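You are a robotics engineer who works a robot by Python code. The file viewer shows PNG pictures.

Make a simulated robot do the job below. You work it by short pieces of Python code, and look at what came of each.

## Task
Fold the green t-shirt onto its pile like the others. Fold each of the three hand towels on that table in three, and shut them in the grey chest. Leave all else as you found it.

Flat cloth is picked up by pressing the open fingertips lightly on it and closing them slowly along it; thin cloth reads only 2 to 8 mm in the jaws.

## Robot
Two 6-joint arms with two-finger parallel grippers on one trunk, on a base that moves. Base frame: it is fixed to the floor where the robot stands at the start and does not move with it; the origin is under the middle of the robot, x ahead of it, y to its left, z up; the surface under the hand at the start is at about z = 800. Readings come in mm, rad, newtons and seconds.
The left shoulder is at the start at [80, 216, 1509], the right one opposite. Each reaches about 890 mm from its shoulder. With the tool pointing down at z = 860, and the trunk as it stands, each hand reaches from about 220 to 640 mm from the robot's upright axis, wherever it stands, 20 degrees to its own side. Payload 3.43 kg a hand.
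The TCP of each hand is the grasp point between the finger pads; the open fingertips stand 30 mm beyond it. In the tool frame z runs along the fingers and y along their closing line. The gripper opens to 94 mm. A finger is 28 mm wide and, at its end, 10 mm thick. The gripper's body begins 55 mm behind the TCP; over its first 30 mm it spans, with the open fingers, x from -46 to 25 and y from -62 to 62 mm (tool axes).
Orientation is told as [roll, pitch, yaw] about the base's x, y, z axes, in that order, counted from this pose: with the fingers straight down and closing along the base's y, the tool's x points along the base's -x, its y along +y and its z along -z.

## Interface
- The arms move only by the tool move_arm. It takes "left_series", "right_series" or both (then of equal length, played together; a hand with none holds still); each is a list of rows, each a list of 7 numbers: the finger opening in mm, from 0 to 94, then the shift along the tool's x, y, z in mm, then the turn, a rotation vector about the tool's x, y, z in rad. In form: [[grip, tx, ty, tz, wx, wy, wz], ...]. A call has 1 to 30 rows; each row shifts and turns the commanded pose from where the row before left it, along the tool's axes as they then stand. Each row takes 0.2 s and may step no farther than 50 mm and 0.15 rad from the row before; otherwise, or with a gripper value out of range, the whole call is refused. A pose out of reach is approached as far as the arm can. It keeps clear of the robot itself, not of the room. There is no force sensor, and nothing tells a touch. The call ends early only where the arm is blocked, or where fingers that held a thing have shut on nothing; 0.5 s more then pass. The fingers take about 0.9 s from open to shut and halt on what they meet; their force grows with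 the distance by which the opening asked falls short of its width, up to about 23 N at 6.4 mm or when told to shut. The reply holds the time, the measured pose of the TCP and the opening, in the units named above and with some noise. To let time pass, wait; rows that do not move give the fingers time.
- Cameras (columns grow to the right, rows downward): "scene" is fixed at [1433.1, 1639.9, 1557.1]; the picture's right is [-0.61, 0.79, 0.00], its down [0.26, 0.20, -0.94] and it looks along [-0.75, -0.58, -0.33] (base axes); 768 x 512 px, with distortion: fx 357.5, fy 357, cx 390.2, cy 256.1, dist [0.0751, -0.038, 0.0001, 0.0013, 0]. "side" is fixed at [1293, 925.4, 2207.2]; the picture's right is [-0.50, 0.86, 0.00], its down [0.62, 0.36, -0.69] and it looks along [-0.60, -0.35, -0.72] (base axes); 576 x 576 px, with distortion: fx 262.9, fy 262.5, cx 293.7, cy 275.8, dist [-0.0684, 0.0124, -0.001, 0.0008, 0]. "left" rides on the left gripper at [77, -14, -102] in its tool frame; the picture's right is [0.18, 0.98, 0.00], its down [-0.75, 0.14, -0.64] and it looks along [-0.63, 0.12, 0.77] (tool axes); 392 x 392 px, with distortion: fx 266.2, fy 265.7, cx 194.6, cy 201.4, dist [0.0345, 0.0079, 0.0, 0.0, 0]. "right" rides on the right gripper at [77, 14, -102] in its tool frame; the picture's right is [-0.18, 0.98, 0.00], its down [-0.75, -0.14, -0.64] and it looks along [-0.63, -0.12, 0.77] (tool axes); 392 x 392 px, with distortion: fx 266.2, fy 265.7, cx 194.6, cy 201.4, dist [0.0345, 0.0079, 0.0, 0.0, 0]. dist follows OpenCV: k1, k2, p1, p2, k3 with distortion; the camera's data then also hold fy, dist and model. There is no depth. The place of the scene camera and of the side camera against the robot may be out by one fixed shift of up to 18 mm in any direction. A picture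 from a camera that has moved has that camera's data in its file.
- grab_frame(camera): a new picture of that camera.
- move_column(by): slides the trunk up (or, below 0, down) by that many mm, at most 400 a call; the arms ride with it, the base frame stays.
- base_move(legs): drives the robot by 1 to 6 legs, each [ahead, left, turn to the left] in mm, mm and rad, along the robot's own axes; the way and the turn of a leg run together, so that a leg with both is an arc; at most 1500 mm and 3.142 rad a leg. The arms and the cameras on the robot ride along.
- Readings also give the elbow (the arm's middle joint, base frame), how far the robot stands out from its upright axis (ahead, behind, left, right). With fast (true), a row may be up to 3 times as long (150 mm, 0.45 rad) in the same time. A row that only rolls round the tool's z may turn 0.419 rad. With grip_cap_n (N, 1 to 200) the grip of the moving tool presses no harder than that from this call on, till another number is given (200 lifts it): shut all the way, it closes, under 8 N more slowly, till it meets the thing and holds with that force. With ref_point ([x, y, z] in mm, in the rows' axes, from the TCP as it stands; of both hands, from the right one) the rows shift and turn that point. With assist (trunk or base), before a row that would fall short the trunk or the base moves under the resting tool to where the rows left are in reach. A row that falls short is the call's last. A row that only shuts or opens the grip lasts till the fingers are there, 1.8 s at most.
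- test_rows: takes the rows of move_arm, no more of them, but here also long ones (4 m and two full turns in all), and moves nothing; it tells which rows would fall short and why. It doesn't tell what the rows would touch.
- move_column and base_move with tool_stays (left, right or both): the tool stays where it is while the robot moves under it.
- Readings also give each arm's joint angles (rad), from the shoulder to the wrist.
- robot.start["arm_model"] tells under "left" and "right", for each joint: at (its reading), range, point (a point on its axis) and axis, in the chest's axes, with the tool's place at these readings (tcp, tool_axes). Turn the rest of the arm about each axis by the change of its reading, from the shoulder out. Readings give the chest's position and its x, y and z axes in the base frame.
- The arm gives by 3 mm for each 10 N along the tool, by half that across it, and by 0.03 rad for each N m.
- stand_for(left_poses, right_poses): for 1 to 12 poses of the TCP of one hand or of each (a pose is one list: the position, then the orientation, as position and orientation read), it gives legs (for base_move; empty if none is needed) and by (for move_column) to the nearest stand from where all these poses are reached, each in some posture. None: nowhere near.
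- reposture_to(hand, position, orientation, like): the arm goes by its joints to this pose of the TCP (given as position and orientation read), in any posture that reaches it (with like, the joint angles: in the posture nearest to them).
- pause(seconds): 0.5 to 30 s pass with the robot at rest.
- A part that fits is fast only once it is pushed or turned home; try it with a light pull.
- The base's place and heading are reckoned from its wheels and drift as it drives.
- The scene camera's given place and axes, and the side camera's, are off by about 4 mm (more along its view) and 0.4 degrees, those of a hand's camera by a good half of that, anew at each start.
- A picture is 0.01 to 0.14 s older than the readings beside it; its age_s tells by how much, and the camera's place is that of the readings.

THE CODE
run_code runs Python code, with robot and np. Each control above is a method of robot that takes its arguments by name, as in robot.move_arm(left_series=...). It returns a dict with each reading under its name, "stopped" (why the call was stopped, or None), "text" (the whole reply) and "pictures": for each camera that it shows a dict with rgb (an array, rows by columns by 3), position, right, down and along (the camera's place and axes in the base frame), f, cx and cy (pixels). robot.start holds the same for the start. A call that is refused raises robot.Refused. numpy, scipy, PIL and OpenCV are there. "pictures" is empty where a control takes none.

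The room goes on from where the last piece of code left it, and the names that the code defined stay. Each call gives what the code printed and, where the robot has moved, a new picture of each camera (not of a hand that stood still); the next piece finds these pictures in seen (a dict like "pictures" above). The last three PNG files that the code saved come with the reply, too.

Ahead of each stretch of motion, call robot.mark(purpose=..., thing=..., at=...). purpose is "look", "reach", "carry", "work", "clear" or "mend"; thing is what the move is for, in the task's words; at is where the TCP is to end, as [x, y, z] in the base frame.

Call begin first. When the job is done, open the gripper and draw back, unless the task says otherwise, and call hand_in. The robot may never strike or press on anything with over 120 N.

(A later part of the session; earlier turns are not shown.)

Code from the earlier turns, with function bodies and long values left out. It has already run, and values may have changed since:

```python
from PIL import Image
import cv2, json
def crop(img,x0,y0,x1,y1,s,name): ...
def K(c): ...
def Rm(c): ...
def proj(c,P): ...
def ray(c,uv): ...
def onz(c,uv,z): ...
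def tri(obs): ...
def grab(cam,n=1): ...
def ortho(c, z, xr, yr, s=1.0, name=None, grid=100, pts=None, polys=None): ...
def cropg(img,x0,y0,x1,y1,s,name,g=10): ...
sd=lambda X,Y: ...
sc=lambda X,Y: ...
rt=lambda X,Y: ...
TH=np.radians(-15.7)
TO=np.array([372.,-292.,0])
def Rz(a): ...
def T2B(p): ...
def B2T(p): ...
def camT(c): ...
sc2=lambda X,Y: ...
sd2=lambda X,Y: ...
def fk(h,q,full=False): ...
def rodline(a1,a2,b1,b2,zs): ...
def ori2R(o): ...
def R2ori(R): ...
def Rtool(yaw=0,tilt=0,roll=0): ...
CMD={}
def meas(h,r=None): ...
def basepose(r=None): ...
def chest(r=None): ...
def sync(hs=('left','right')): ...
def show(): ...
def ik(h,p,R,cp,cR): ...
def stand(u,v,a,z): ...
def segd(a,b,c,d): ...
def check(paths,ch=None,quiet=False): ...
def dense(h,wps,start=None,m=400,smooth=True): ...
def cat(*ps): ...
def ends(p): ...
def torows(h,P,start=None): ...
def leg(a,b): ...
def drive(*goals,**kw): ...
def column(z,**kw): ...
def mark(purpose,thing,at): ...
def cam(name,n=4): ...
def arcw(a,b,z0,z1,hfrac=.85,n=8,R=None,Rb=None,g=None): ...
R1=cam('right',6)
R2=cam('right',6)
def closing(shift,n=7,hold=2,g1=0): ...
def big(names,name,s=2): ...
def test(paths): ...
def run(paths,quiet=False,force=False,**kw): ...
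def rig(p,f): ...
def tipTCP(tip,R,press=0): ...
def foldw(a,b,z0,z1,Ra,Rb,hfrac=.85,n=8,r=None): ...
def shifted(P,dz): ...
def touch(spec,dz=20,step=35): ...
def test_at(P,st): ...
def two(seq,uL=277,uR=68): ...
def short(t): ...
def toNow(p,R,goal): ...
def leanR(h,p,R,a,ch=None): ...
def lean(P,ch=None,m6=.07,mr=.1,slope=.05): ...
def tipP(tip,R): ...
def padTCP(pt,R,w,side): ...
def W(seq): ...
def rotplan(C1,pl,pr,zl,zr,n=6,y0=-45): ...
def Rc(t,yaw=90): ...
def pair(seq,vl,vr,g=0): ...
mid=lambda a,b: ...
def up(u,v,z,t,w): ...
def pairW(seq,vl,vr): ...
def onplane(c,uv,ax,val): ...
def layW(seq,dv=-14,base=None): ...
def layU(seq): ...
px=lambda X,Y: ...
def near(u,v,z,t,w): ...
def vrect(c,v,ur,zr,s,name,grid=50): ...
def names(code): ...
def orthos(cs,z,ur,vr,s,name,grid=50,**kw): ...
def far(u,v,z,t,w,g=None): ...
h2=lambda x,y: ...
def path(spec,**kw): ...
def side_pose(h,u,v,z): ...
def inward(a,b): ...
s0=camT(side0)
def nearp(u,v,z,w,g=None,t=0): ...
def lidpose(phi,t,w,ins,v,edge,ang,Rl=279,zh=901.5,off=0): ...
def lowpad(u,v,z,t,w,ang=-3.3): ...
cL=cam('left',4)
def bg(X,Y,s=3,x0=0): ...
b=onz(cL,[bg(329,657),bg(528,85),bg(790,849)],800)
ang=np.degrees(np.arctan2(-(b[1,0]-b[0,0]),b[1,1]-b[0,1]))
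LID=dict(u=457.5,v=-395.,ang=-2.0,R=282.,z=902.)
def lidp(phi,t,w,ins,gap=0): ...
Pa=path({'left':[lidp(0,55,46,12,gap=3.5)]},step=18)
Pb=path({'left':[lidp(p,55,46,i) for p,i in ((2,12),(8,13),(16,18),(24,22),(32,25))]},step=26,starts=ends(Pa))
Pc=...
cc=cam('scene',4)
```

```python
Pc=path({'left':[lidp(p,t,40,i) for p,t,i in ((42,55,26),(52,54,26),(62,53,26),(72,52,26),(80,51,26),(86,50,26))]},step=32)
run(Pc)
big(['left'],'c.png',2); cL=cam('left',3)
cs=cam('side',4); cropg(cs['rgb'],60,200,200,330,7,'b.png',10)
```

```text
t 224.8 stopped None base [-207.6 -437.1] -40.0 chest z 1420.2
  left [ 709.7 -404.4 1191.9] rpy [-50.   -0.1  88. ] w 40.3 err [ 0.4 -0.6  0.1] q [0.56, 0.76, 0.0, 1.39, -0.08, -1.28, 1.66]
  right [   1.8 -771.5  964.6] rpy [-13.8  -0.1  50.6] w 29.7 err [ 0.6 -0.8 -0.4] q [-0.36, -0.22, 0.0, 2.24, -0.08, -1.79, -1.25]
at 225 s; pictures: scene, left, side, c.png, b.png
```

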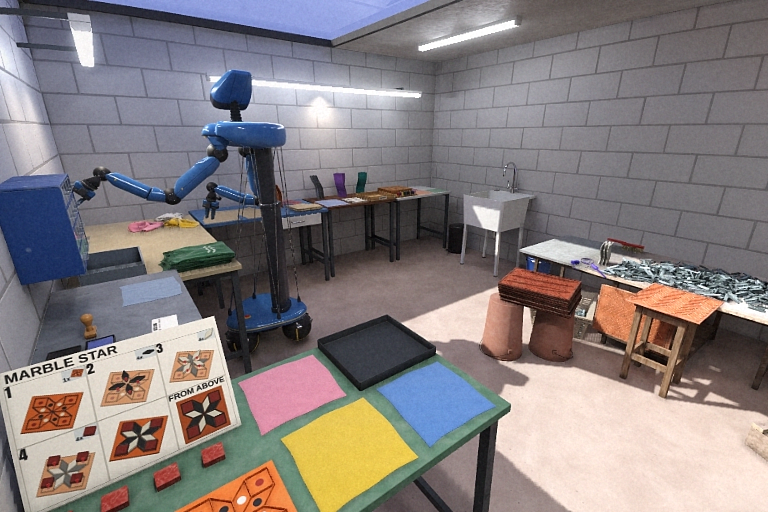

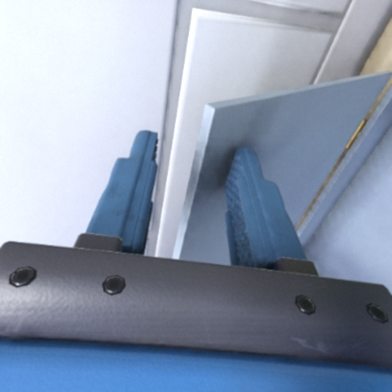

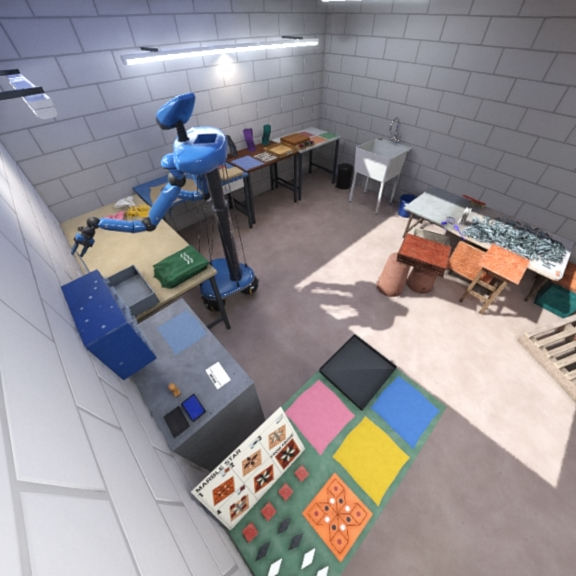

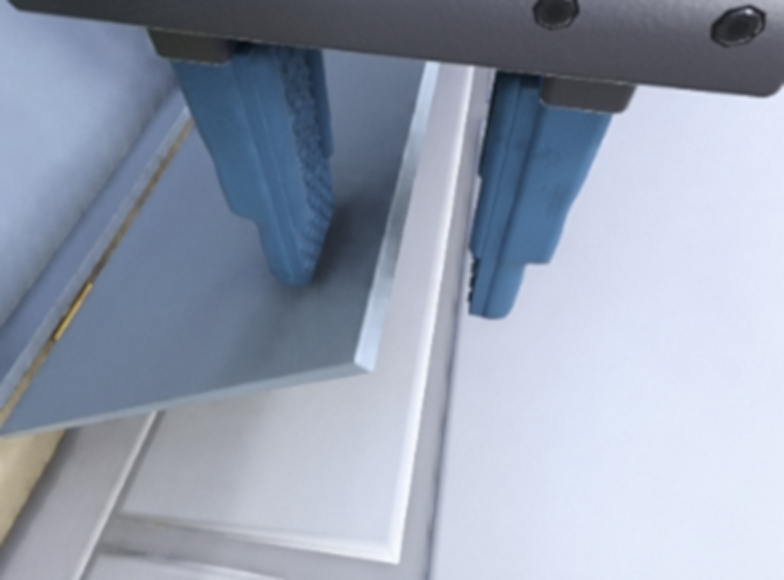

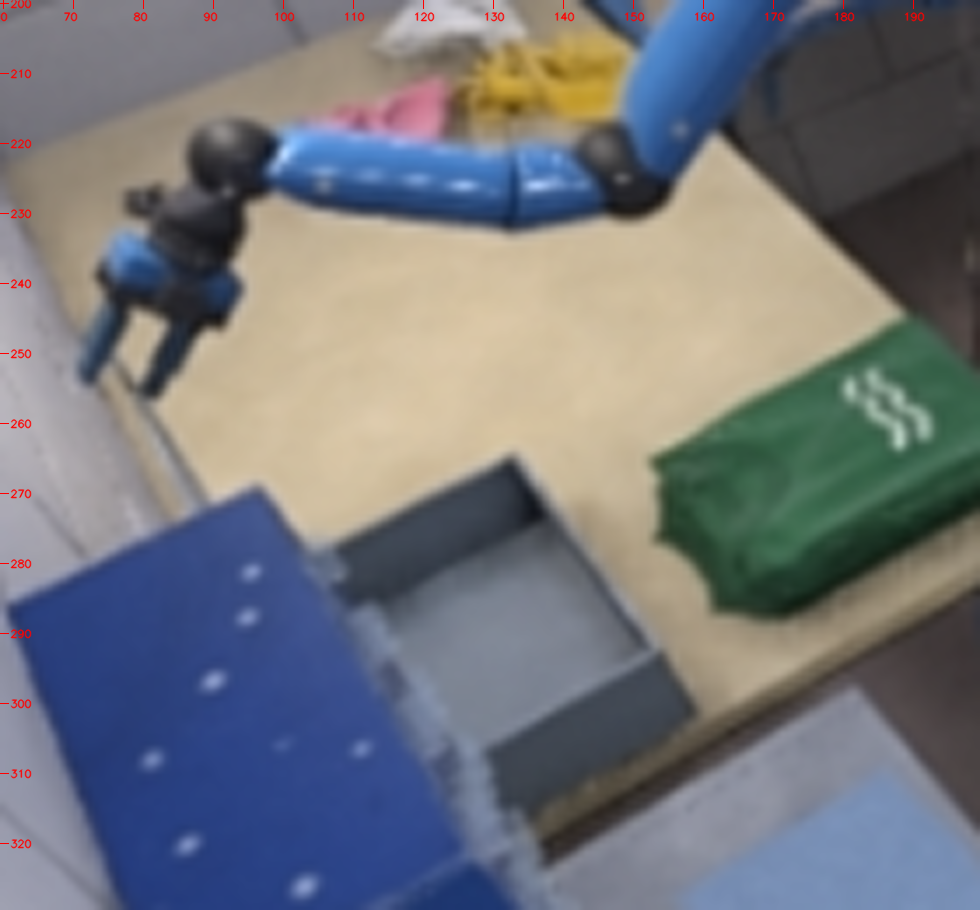

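```python
for p in (91.5,94.5):
    run(path({'left':[lidp(p,50,38,26)]},step=12))
    e=meas('left')[0]-CMD['left'][0]
    if np.linalg.norm(e)>2.5: break
cL=cam('left',3); big(['left'],'c.png',2)
cs=cam('side',4); cropg(cs['rgb'],40,200,180,330,7,'b.png',10)
```

```text
t 225.7 stopped None base [-207.6 -437.1] -40.0 chest z 1420.2
  left [ 733.4 -404.8 1192.2] rpy [-50.   -0.1  88. ] w 37.3 err [ 0.1 -0.2  0.4] q [0.57, 0.82, 0.0, 1.26, -0.08, -1.21, 1.66]
  right [   1.6 -771.5  964.7] rpy [-13.9  -0.1  50.6] w 29.7 err [ 0.4 -0.8 -0.3] q [-0.36, -0.22, 0.0, 2.24, -0.08, -1.79, -1.25]
t 226.7 stopped None base [-207.6 -437.1] -40.0 chest z 1420.2
  left [ 747.3 -405.6 1190.8] rpy [-50.   -0.1  88. ] w 37.3 err [ 0.7 -0.5 -0.4] q [0.57, 0.86, 0.0, 1.18, -0.08, -1.17, 1.66]
  right [   1.9 -771.6  964.6] rpy [-13.8  -0.1  50.6] w 29.7 err [ 0.7 -0.9 -0.4] q [-0.36, -0.22, 0.0, 2.24, -0.08, -1.79, -1.25]
at 227 s; pictures: scene, left, side, c.png, b.png
```

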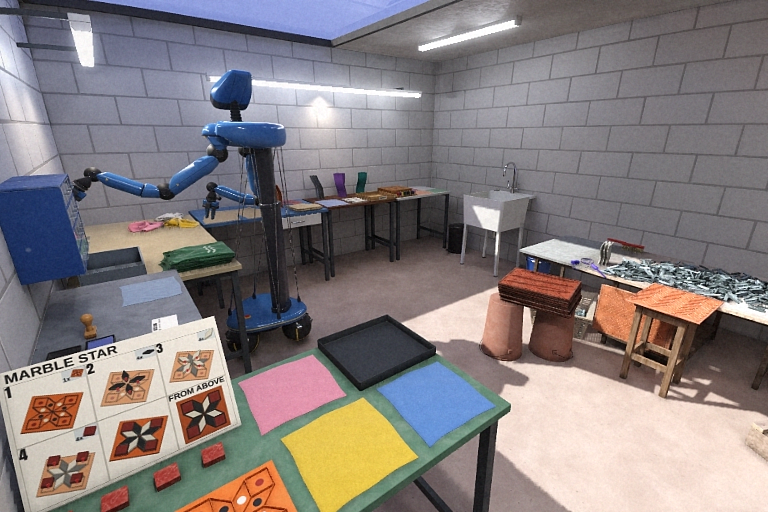

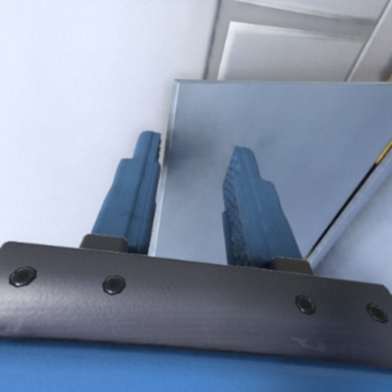

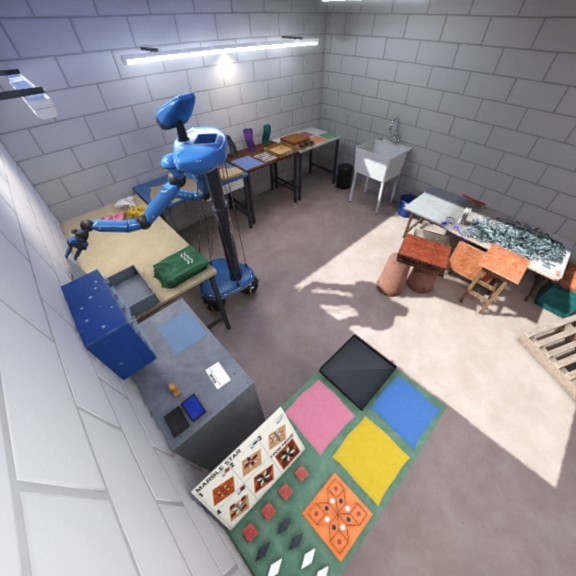

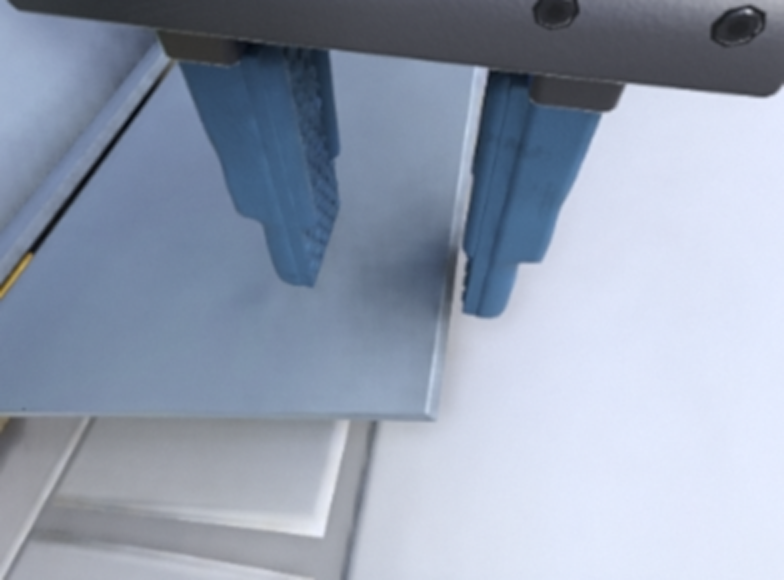

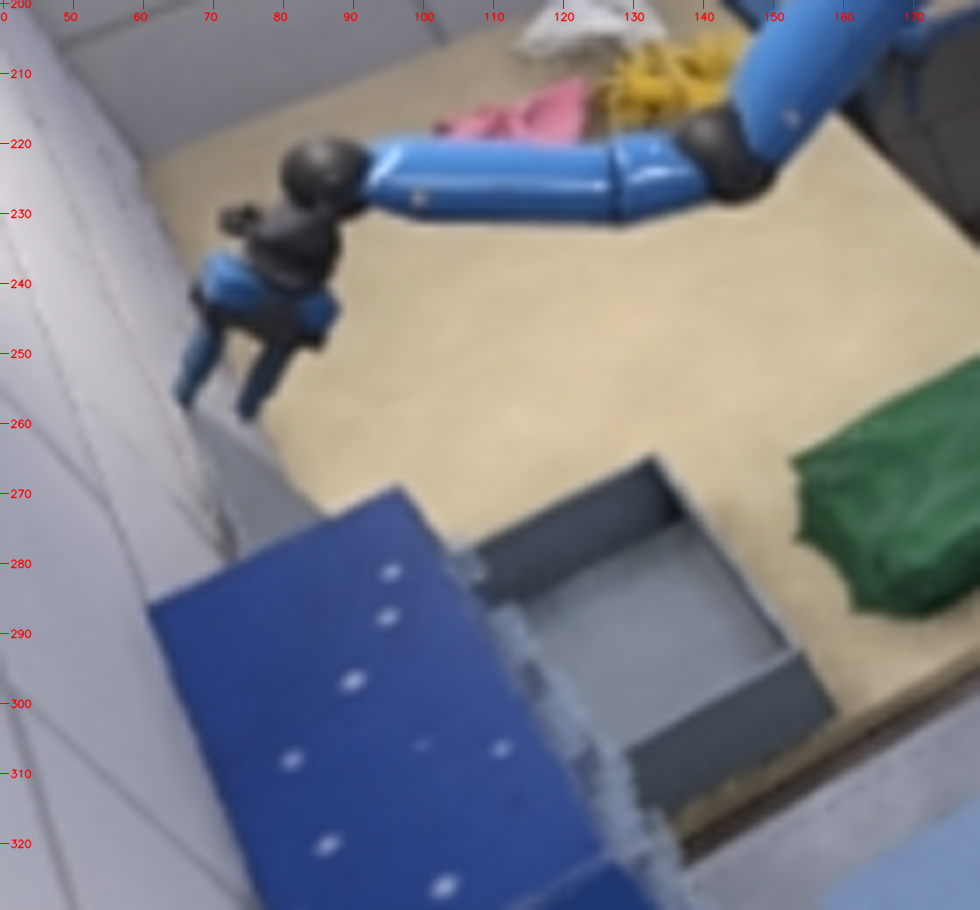

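```python
a=onplane(cL,[bg(437,420,2),bg(424,414,2),bg(5,413,2),bg(5,417,2)],1,-442.5); print(a.round(1))
print('angle',np.degrees(np.arctan2(a[1,2]-a[2,2],-(a[1,0]-a[2,0]))))
p,R=meas('left'); print('upper pad tip',(p+30*R[:,2]-R[:,1]*37.3/2).round(1),'outer',(p+30*R[:,2]-R[:,1]*(37.3/2+10)).round(1),'lower',(p+30*R[:,2]+R[:,1]*37.3/2).round(1))
e=onplane(cL,[bg(437,420,2),bg(462,255,2)],2,a[0,2]); print(e.round(1))
cropg(cL['rgb'],120,60,220,260,5,'a.png',10)
```

```text
[[ 789.2 -442.5 1177.9]
 [ 784.4 -442.5 1177.4]
 [ 747.9 -442.5  985.8]
 [ 751.4 -442.5  975.5]]
angle 100.78178782144938
upper pad tip [ 782.3 -406.8 1185.8] outer [ 788.7 -407.  1193.5] lower [ 758.3 -405.9 1157.2]
[[ 789.2 -442.5 1177.9]
 [ 793.4 -392.  1177.9]]
at 227 s; pictures: a.png
```

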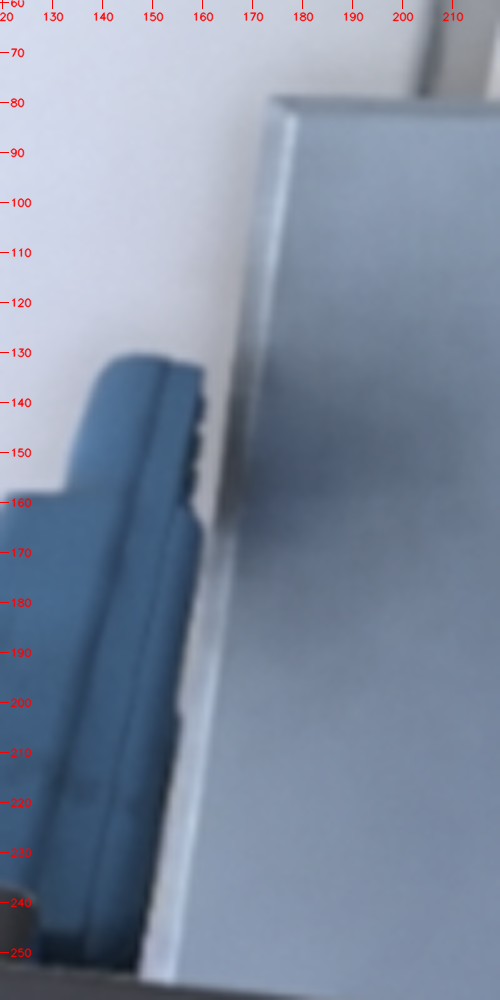

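```python
print(type(R1),type(R2))
Image.fromarray(np.hstack([cv2.resize(c['rgb'][:300],None,fx=2,fy=2,interpolation=cv2.INTER_CUBIC)[::-1,::-1] for c in (R1,R2)])).save('a.png')
print(R1['position'],R2['position'])
orthos([R1,R2],808,(-50,600),(-1720,-1050),1.15,'b.png',50)
cs=cam('side',16); cc=cam('scene',16)
orthos([cs,cc],808,(-50,600),(-1720,-1050),1.15,'c.png',50)
```

```text
<class 'dict'> <class 'dict'>
[  123.8 -1312.6  1168. ] [  124.1 -1313.5  1089.7]
at 227 s; pictures: a.png, b.png, c.png
```

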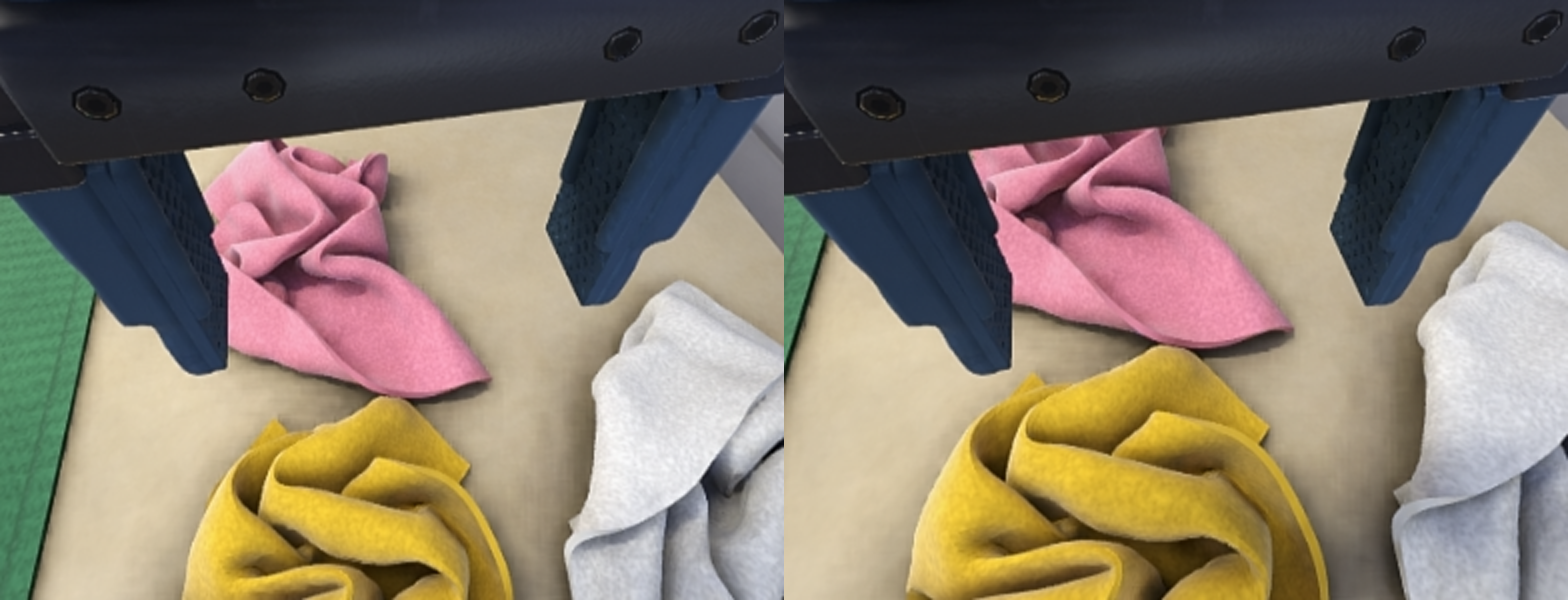

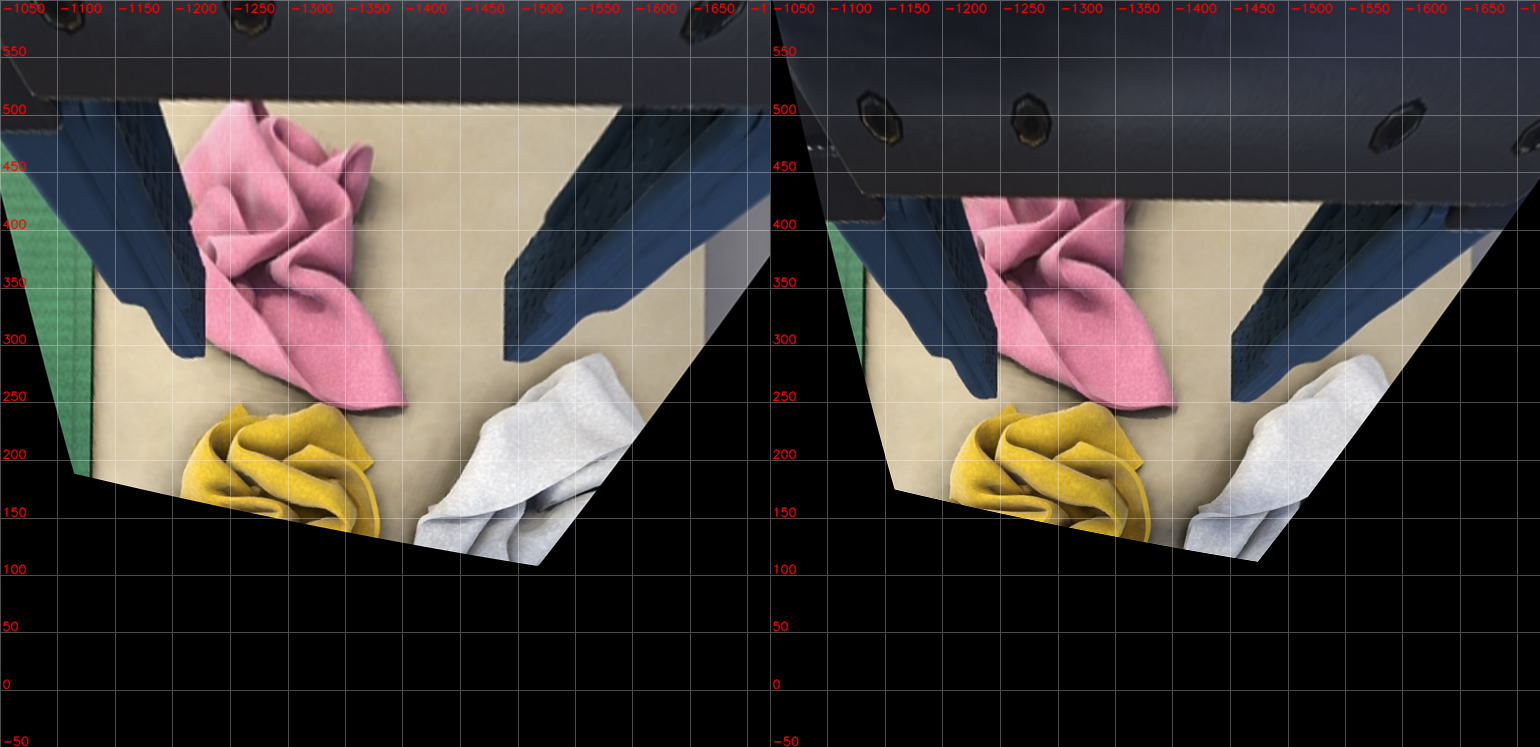

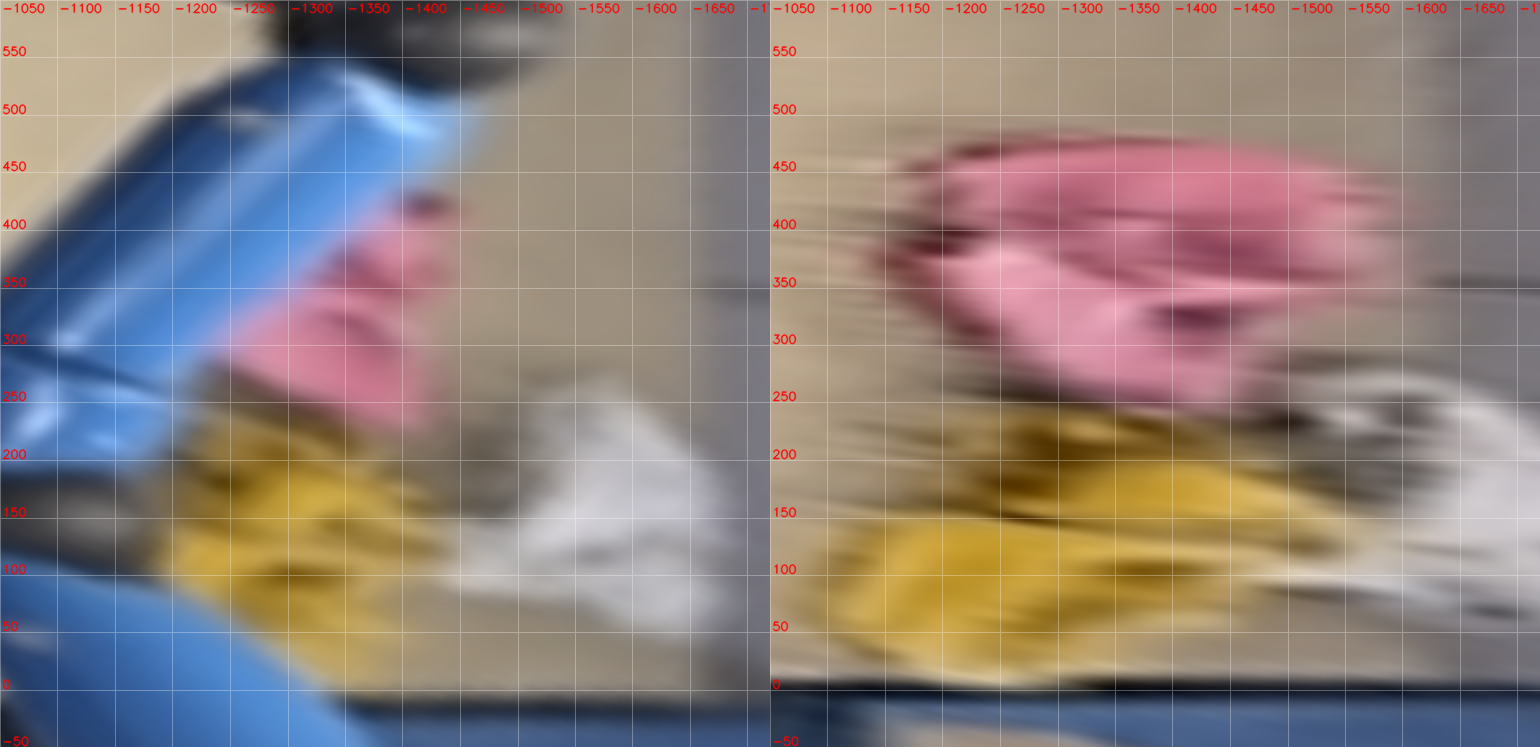

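```python
print(TO,np.degrees(TH),T2B([100,0,0]))
TO0,TH0=np.array(TO,float).copy(),float(TH)
def cam(name,n=4):
    global TO,TH
    c=grab(name,n)
    if name in('scene','side'):
        k=(TO,TH); TO,TH=TO0,TH0; c=camT(c); TO,TH=k; return c
    return camT(c)
def register(c_old,c_new,a):
    """what is measured at c_old (table direction a deg) is from now on at c_new (direction 0)"""
    global TO,TH
    a=np.radians(a); co=np.r_[c_old[:2],0.]; cn=np.r_[c_new[:2],0.]
    sh=Rz(TH)@(co-Rz(a)@cn); TO=np.array(TO,float)+sh[:len(TO)]; TH=TH+a
    for h in CMD:
        p,R=CMD[h]; CMD[h]=(Rz(-a)@(p-co)+cn,Rz(-a)@R)
register((471.7,-431.1),(454,-404),-2.0)
hd=0.; ud=np.array([1.,0,0]); vd=np.array([0,1.,0])
show()
LIDOPEN=meas('left'); print(LIDOPEN)
goal=(-205,-785,0)
Rr=Rtool(-50,8,0); pr=np.array([95,-1120,1010.])
Rl=Rtool(0,25,0); pl=np.array([230,-640,1010.])
p0,Rn=CMD['left']
P=path({'left':[(p0-45*Rn[:,2],Rn,37),(np.array([560,-400,1150.]),Rtool(50,10,-30),40),(*toNow(pl,Rl,goal),50)],'right':[(*toNow(pr,Rr,goal),44)]},step=45)
print(short(test(P)),check(P,quiet=True),len(P['left']),P['left'][-1][0].round(),P['right'][-1][0].round())
```

```text
[ 372. -292.    0.] -15.7 [ 468.3 -319.1    0. ]
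t 226.7 stopped None base [-224.6 -433.7] -38.0 chest z 1420.2
  left [ 728.6 -368.9 1190.8] rpy [-50.   -0.1  90. ] w 37.3 err [ 0.7 -0.5 -0.4] q [0.57, 0.86, 0.0, 1.18, -0.08, -1.17, 1.66]
  right [  -3.7 -760.7  964.6] rpy [-13.8  -0.1  52.6] w 29.7 err [ 0.7 -0.8 -0.4] q [-0.36, -0.22, 0.0, 2.24, -0.08, -1.79, -1.25]
(array([ 728.6, -368.9, 1190.8]), array([[ 0. , -0.6,  0.8],
       [-1. ,  0. ,  0. ],
       [-0. , -0.8, -0.6]]))
R:19 joint 5 at its end (1 is at the shoulder) {'left': 0.18, 'right': -0.05, 'gap': np.float64(395.06908060278414)} 20 [ 207. -587. 1010.] [-194. -882. 1010.]
at 227 s; pictures: scene, side
```

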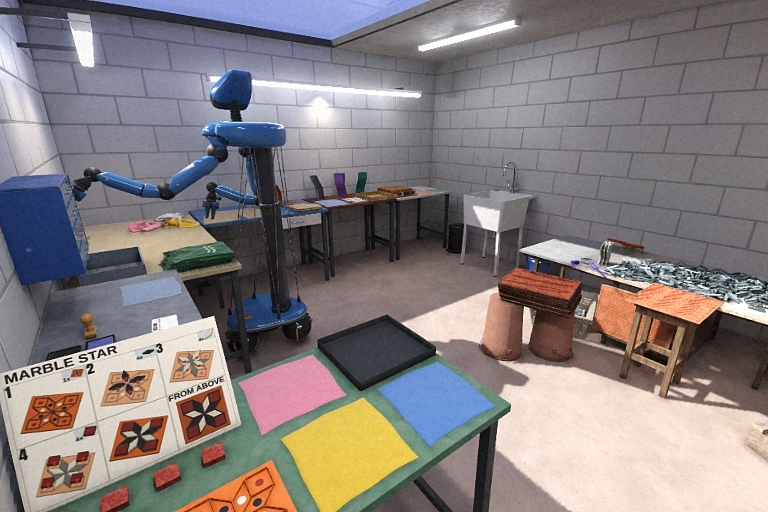

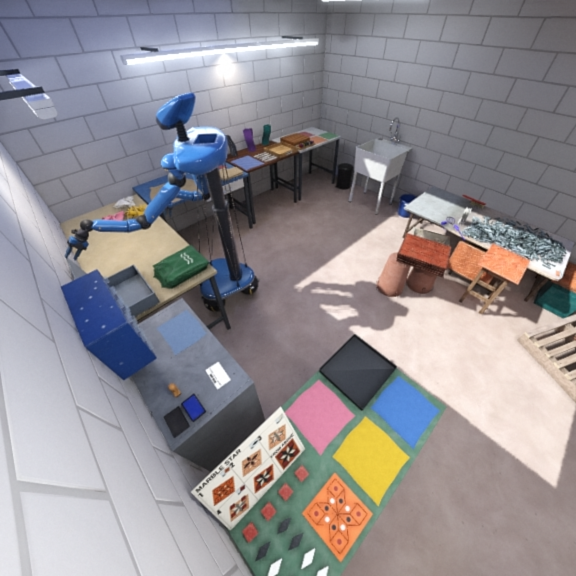

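```python
Rr=Rtool(-38,14,0); pr=np.array([140,-1190,1010.])
P=path({'left':[(p0-45*Rn[:,2],Rn,37),(np.array([560,-400,1150.]),Rtool(50,10,-30),40),(*toNow(pl,Rl,goal),50)],'right':[(*toNow(pr,Rr,goal),60)]},step=45)
print(short(test(P)),check(P,quiet=True),len(P['left']))
mark('clear','grey chest',P['left'][-1][0]); run(P)
mark('reach','yellow hand towel',pr)
drive(goal)
cR=cam('right',4); cL=cam('left',4)
def view(cs,name='c.png',s=2,rows=290): Image.fromarray(np.hstack([cv2.resize(c['rgb'][:rows],None,fx=s,fy=s,interpolation=cv2.INTER_CUBIC)[::-1,::-1] for c in cs])).save(name)
view([cR],'c.png',3)
orthos([cR],808,(-50,550),(-1650,-1000),1.5,'b.png',50)
```

```text
ok {'left': 0.18, 'right': 0.07, 'gap': np.float64(414.14754366495333)} 20
t 231.3 stopped None base [-224.6 -433.7] -38.0 chest z 1420.2
  left [ 207.4 -587.8 1009. ] rpy [  0.2 -25.  -37.8] w 49.5 err [-0.1 -0.7 -1. ] q [-0.27, -0.14, 0.0, 2.27, -0.12, -1.71, 0.23]
  right [-201.4 -965.8 1009.8] rpy [ -0.1 -13.9 -75.9] w 60.7 err [ 0.7 -0.6 -0.2] q [0.62, -0.12, 0.0, 2.3, -0.01, -1.94, 0.03]
t 233.8 stopped None base [-201.3 -791.2] -0.5 chest z 1420.2
  left [ 230.9 -652.8 1009.4] rpy [ -0.  -25.   -0.4] w 49.5 err [0. 0. 0.] q [-0.27, -0.14, 0.0, 2.27, -0.12, -1.72, 0.23]
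  right [  134.4 -1201.2  1010.6] rpy [ -0.2 -14.1 -38.6] w 60.7 err [0. 0. 0.] q [0.62, -0.12, 0.0, 2.3, -0.01, -1.94, 0.03]
at 234 s; pictures: scene, right, left, side, c.png, b.png
```

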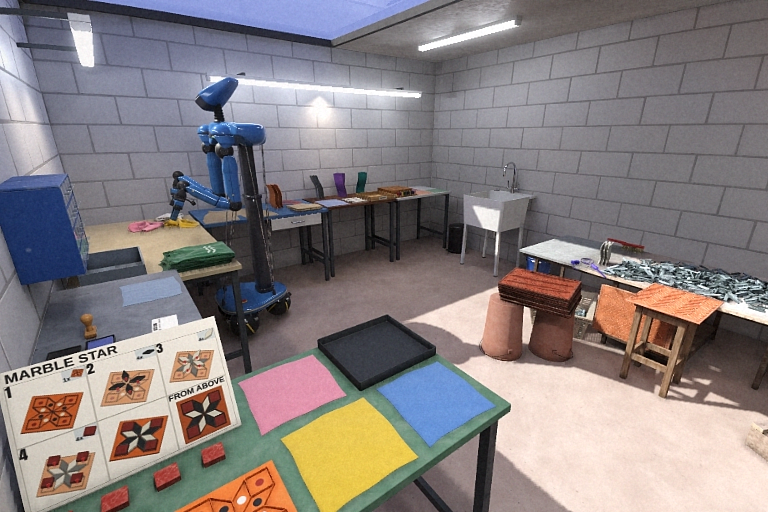

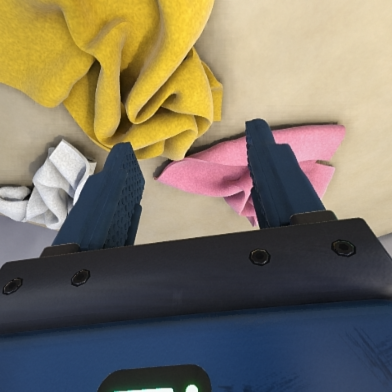

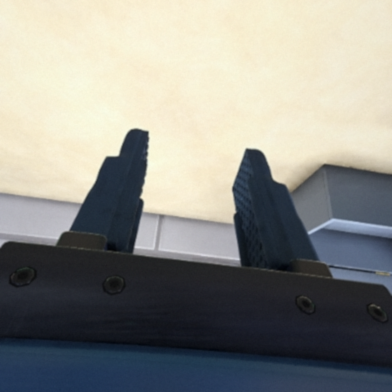

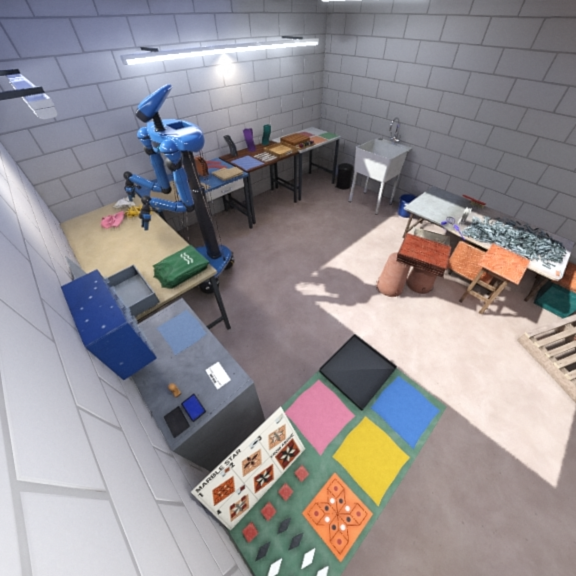

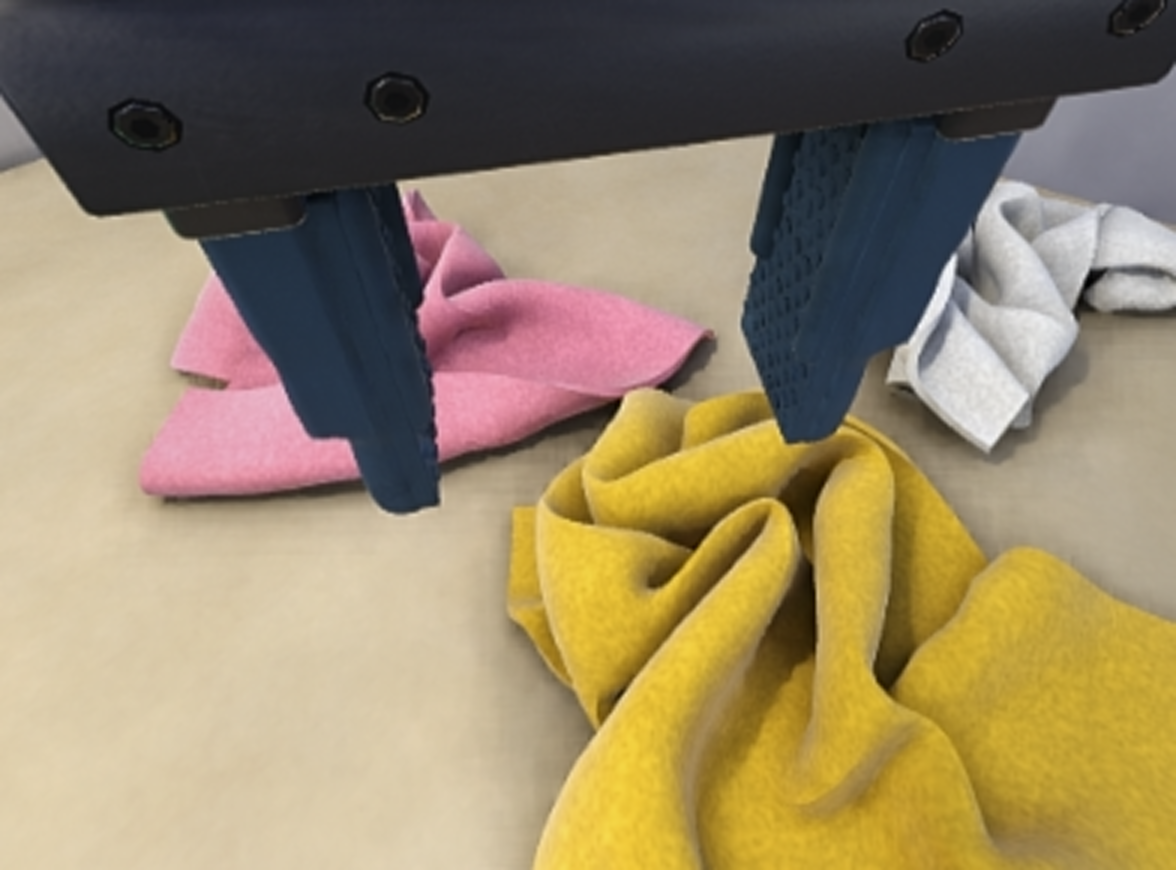

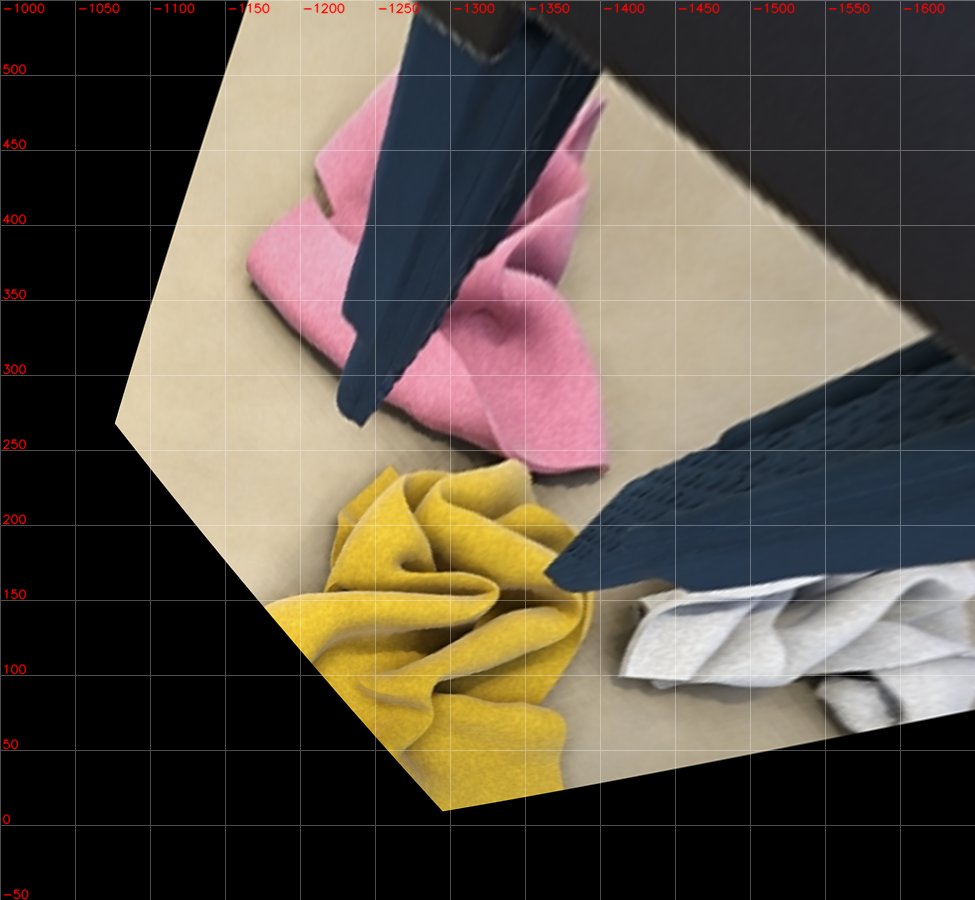

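```python
good=[]
for n,c in list(globals().items()):
    if isinstance(c,dict) and 'rgb' in c and 'position' in c and 'dist' in c and c['rgb'].shape[0]==392:
        uv=proj(c,np.array([[60,-1120,803.],[15,-1360,803]]))
        ins=[(0<a<392 and 0<b<250) for a,b in np.nan_to_num(uv,nan=-1)]
        if any(ins) and c['position'][1]<-700: print(n,c['position'].round(),ins); good.append(c)
cs=cam('side',16); cc=cam('scene',16)
cropg(s0['rgb'],95,188,165,235,14,'a.png',10)
orthos([s0,cs],803,(-100,350),(-1500,-1000),1.5,'b.png',50)
if good: orthos(good[:3],803,(-100,350),(-1500,-1000),1.0,'c.png',50)
```

```text
at 234 s; pictures: a.png, b.png
```

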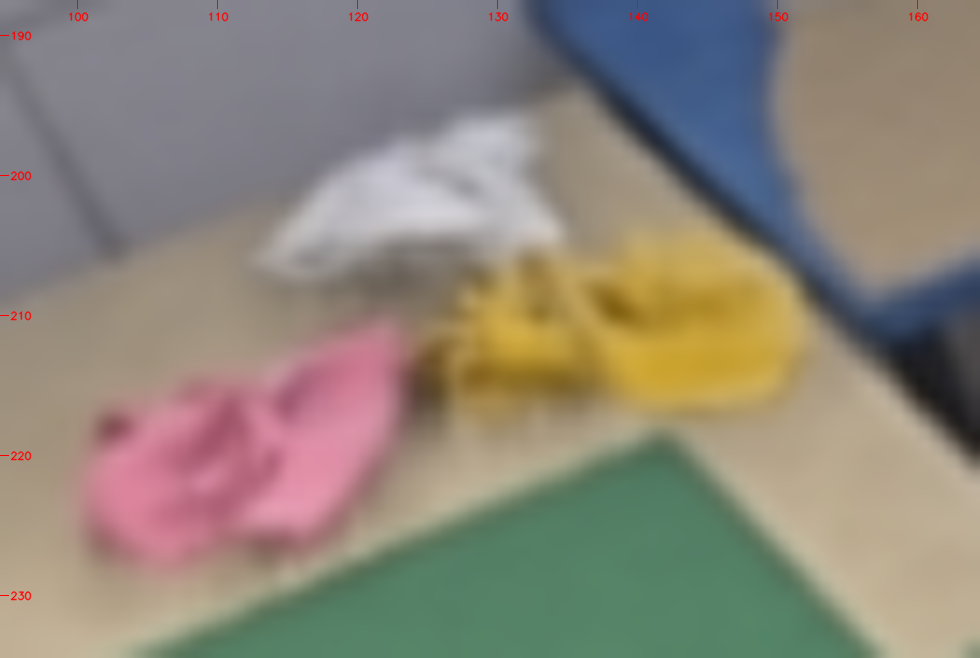

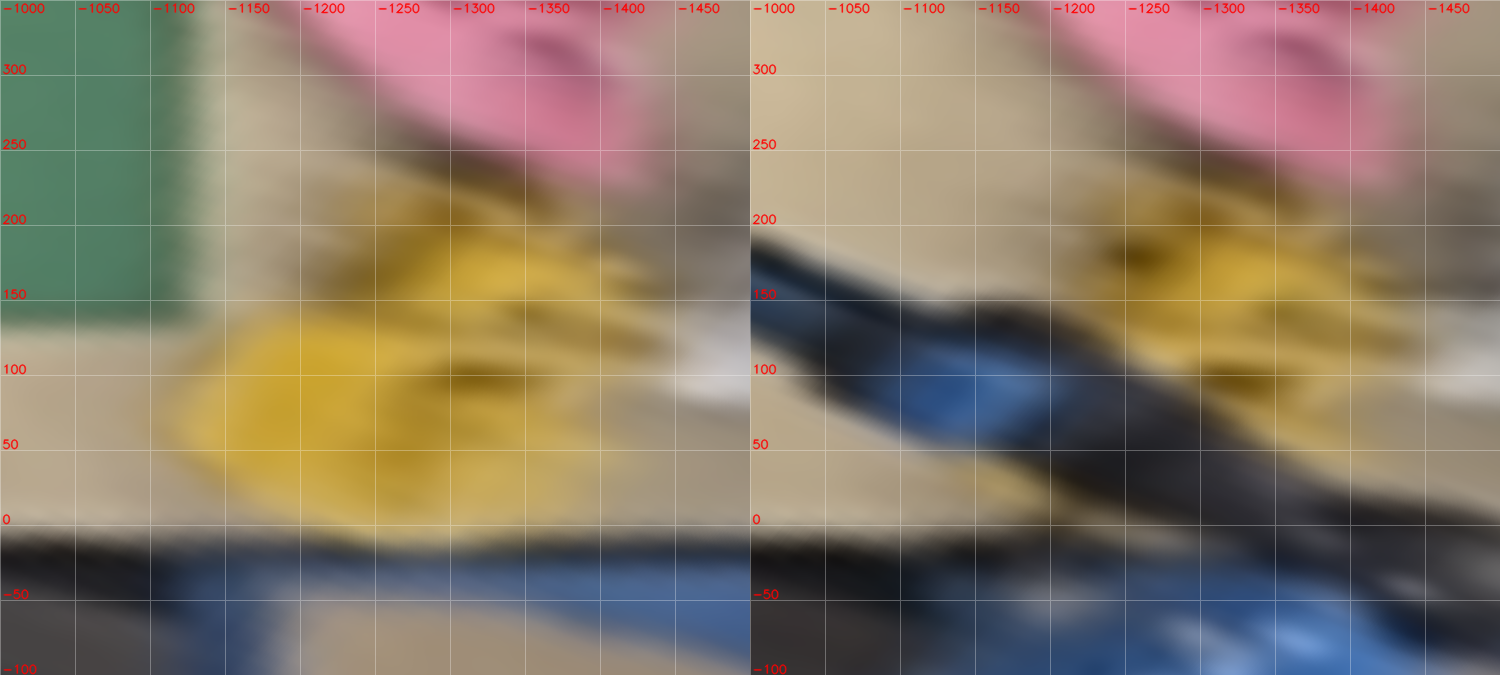

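```python
for hdg,bu in ((-0.5,-201),(-15,-208),(-25,-212)):
    st=stand(bu,-791,hdg,1420)
    for M in ((25,-1355),(60,-1365)):
        PL=path({'left':[(np.array([70,-1090,950.]),Rtool(-20,8,-5),50),(np.array([70,-1115,830.]),Rtool(0,0,0),50)],
             'right':[(np.array([M[0]+15,M[1],950.]),Rtool(-30,5,-5),50),(np.array([M[0],M[1],830.]),Rtool(-30,0,0),50)]},step=60)
        E={h:PL[h][-3:] for h in PL}
        print(hdg,M,check(E,st,quiet=True),short(test_at(E,st)))
```

```text
-0.5 (25, -1355) {'left': -0.05, 'right': 0.31, 'gap': np.float64(112.10576101778192)} L:1, 2, 3 the arm would meet the robot's body
-0.5 (60, -1365) {'left': -0.05, 'right': 0.32, 'gap': np.float64(109.76141522179408)} L:1, 2, 3 the arm would meet the robot's body
-15 (25, -1355) {'left': 0.27, 'right': 0.32, 'gap': np.float64(137.31512118707295)} L:1, 2, 3 the arm would meet the robot's body
-15 (60, -1365) {'left': 0.27, 'right': 0.34, 'gap': np.float64(133.0776599345739)} L:1, 2, 3 the arm would meet the robot's body
-25 (25, -1355) {'left': 0.44, 'right': 0.34, 'gap': np.float64(153.03123030447938)} ok
-25 (60, -1365) {'left': 0.44, 'right': 0.37, 'gap': np.float64(150.27850219537692)} ok
at 234 s; pictures: scene, side
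```

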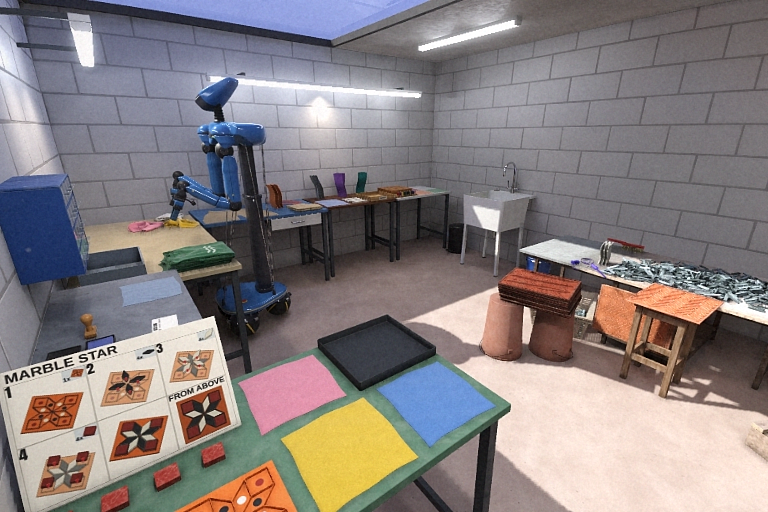

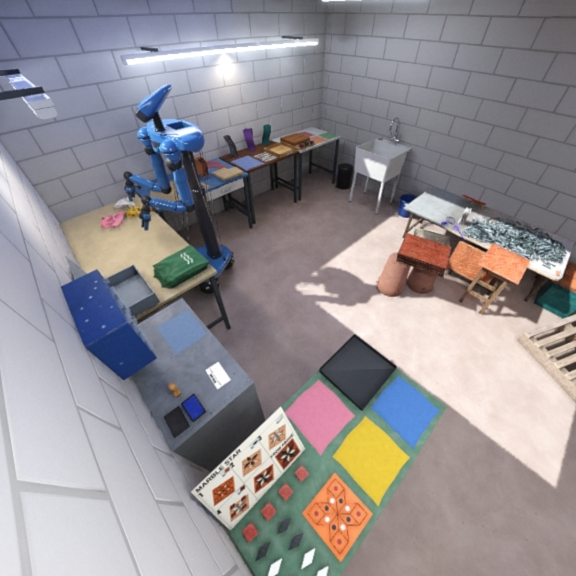

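```python
P=path({'right':[(np.array([45,-1285,975.]),Rtool(-8,4,-8),50)]},step=35)
print(short(test(P)),check(P,quiet=True))
mark('reach','yellow hand towel',(30,-1355,830)); run(P)
cRy=cam('right',4)
view([cRy],'c.png',3)
orthos([cRy],804,(-80,320),(-1500,-1050),2.2,'b.png',50)
```

```text
ok {'right': 0.06}
t 235.6 stopped None base [-201.3 -791.6] -0.5 chest z 1420.2
  left [ 231.9 -655.3 1009.3] rpy [  0.1 -25.   -0.5] w 49.5 err [ 1.  -2.4 -0.1] q [-0.27, -0.14, 0.0, 2.27, -0.12, -1.72, 0.23]
  right [   45.6 -1287.3   973.5] rpy [-7.8 -3.9 -8. ] w 49.8 err [ 0.6 -2.3 -1.5] q [0.99, -0.1, 0.0, 2.17, -0.04, -1.92, -0.87]
at 236 s; pictures: scene, right, side, c.png, b.png
```

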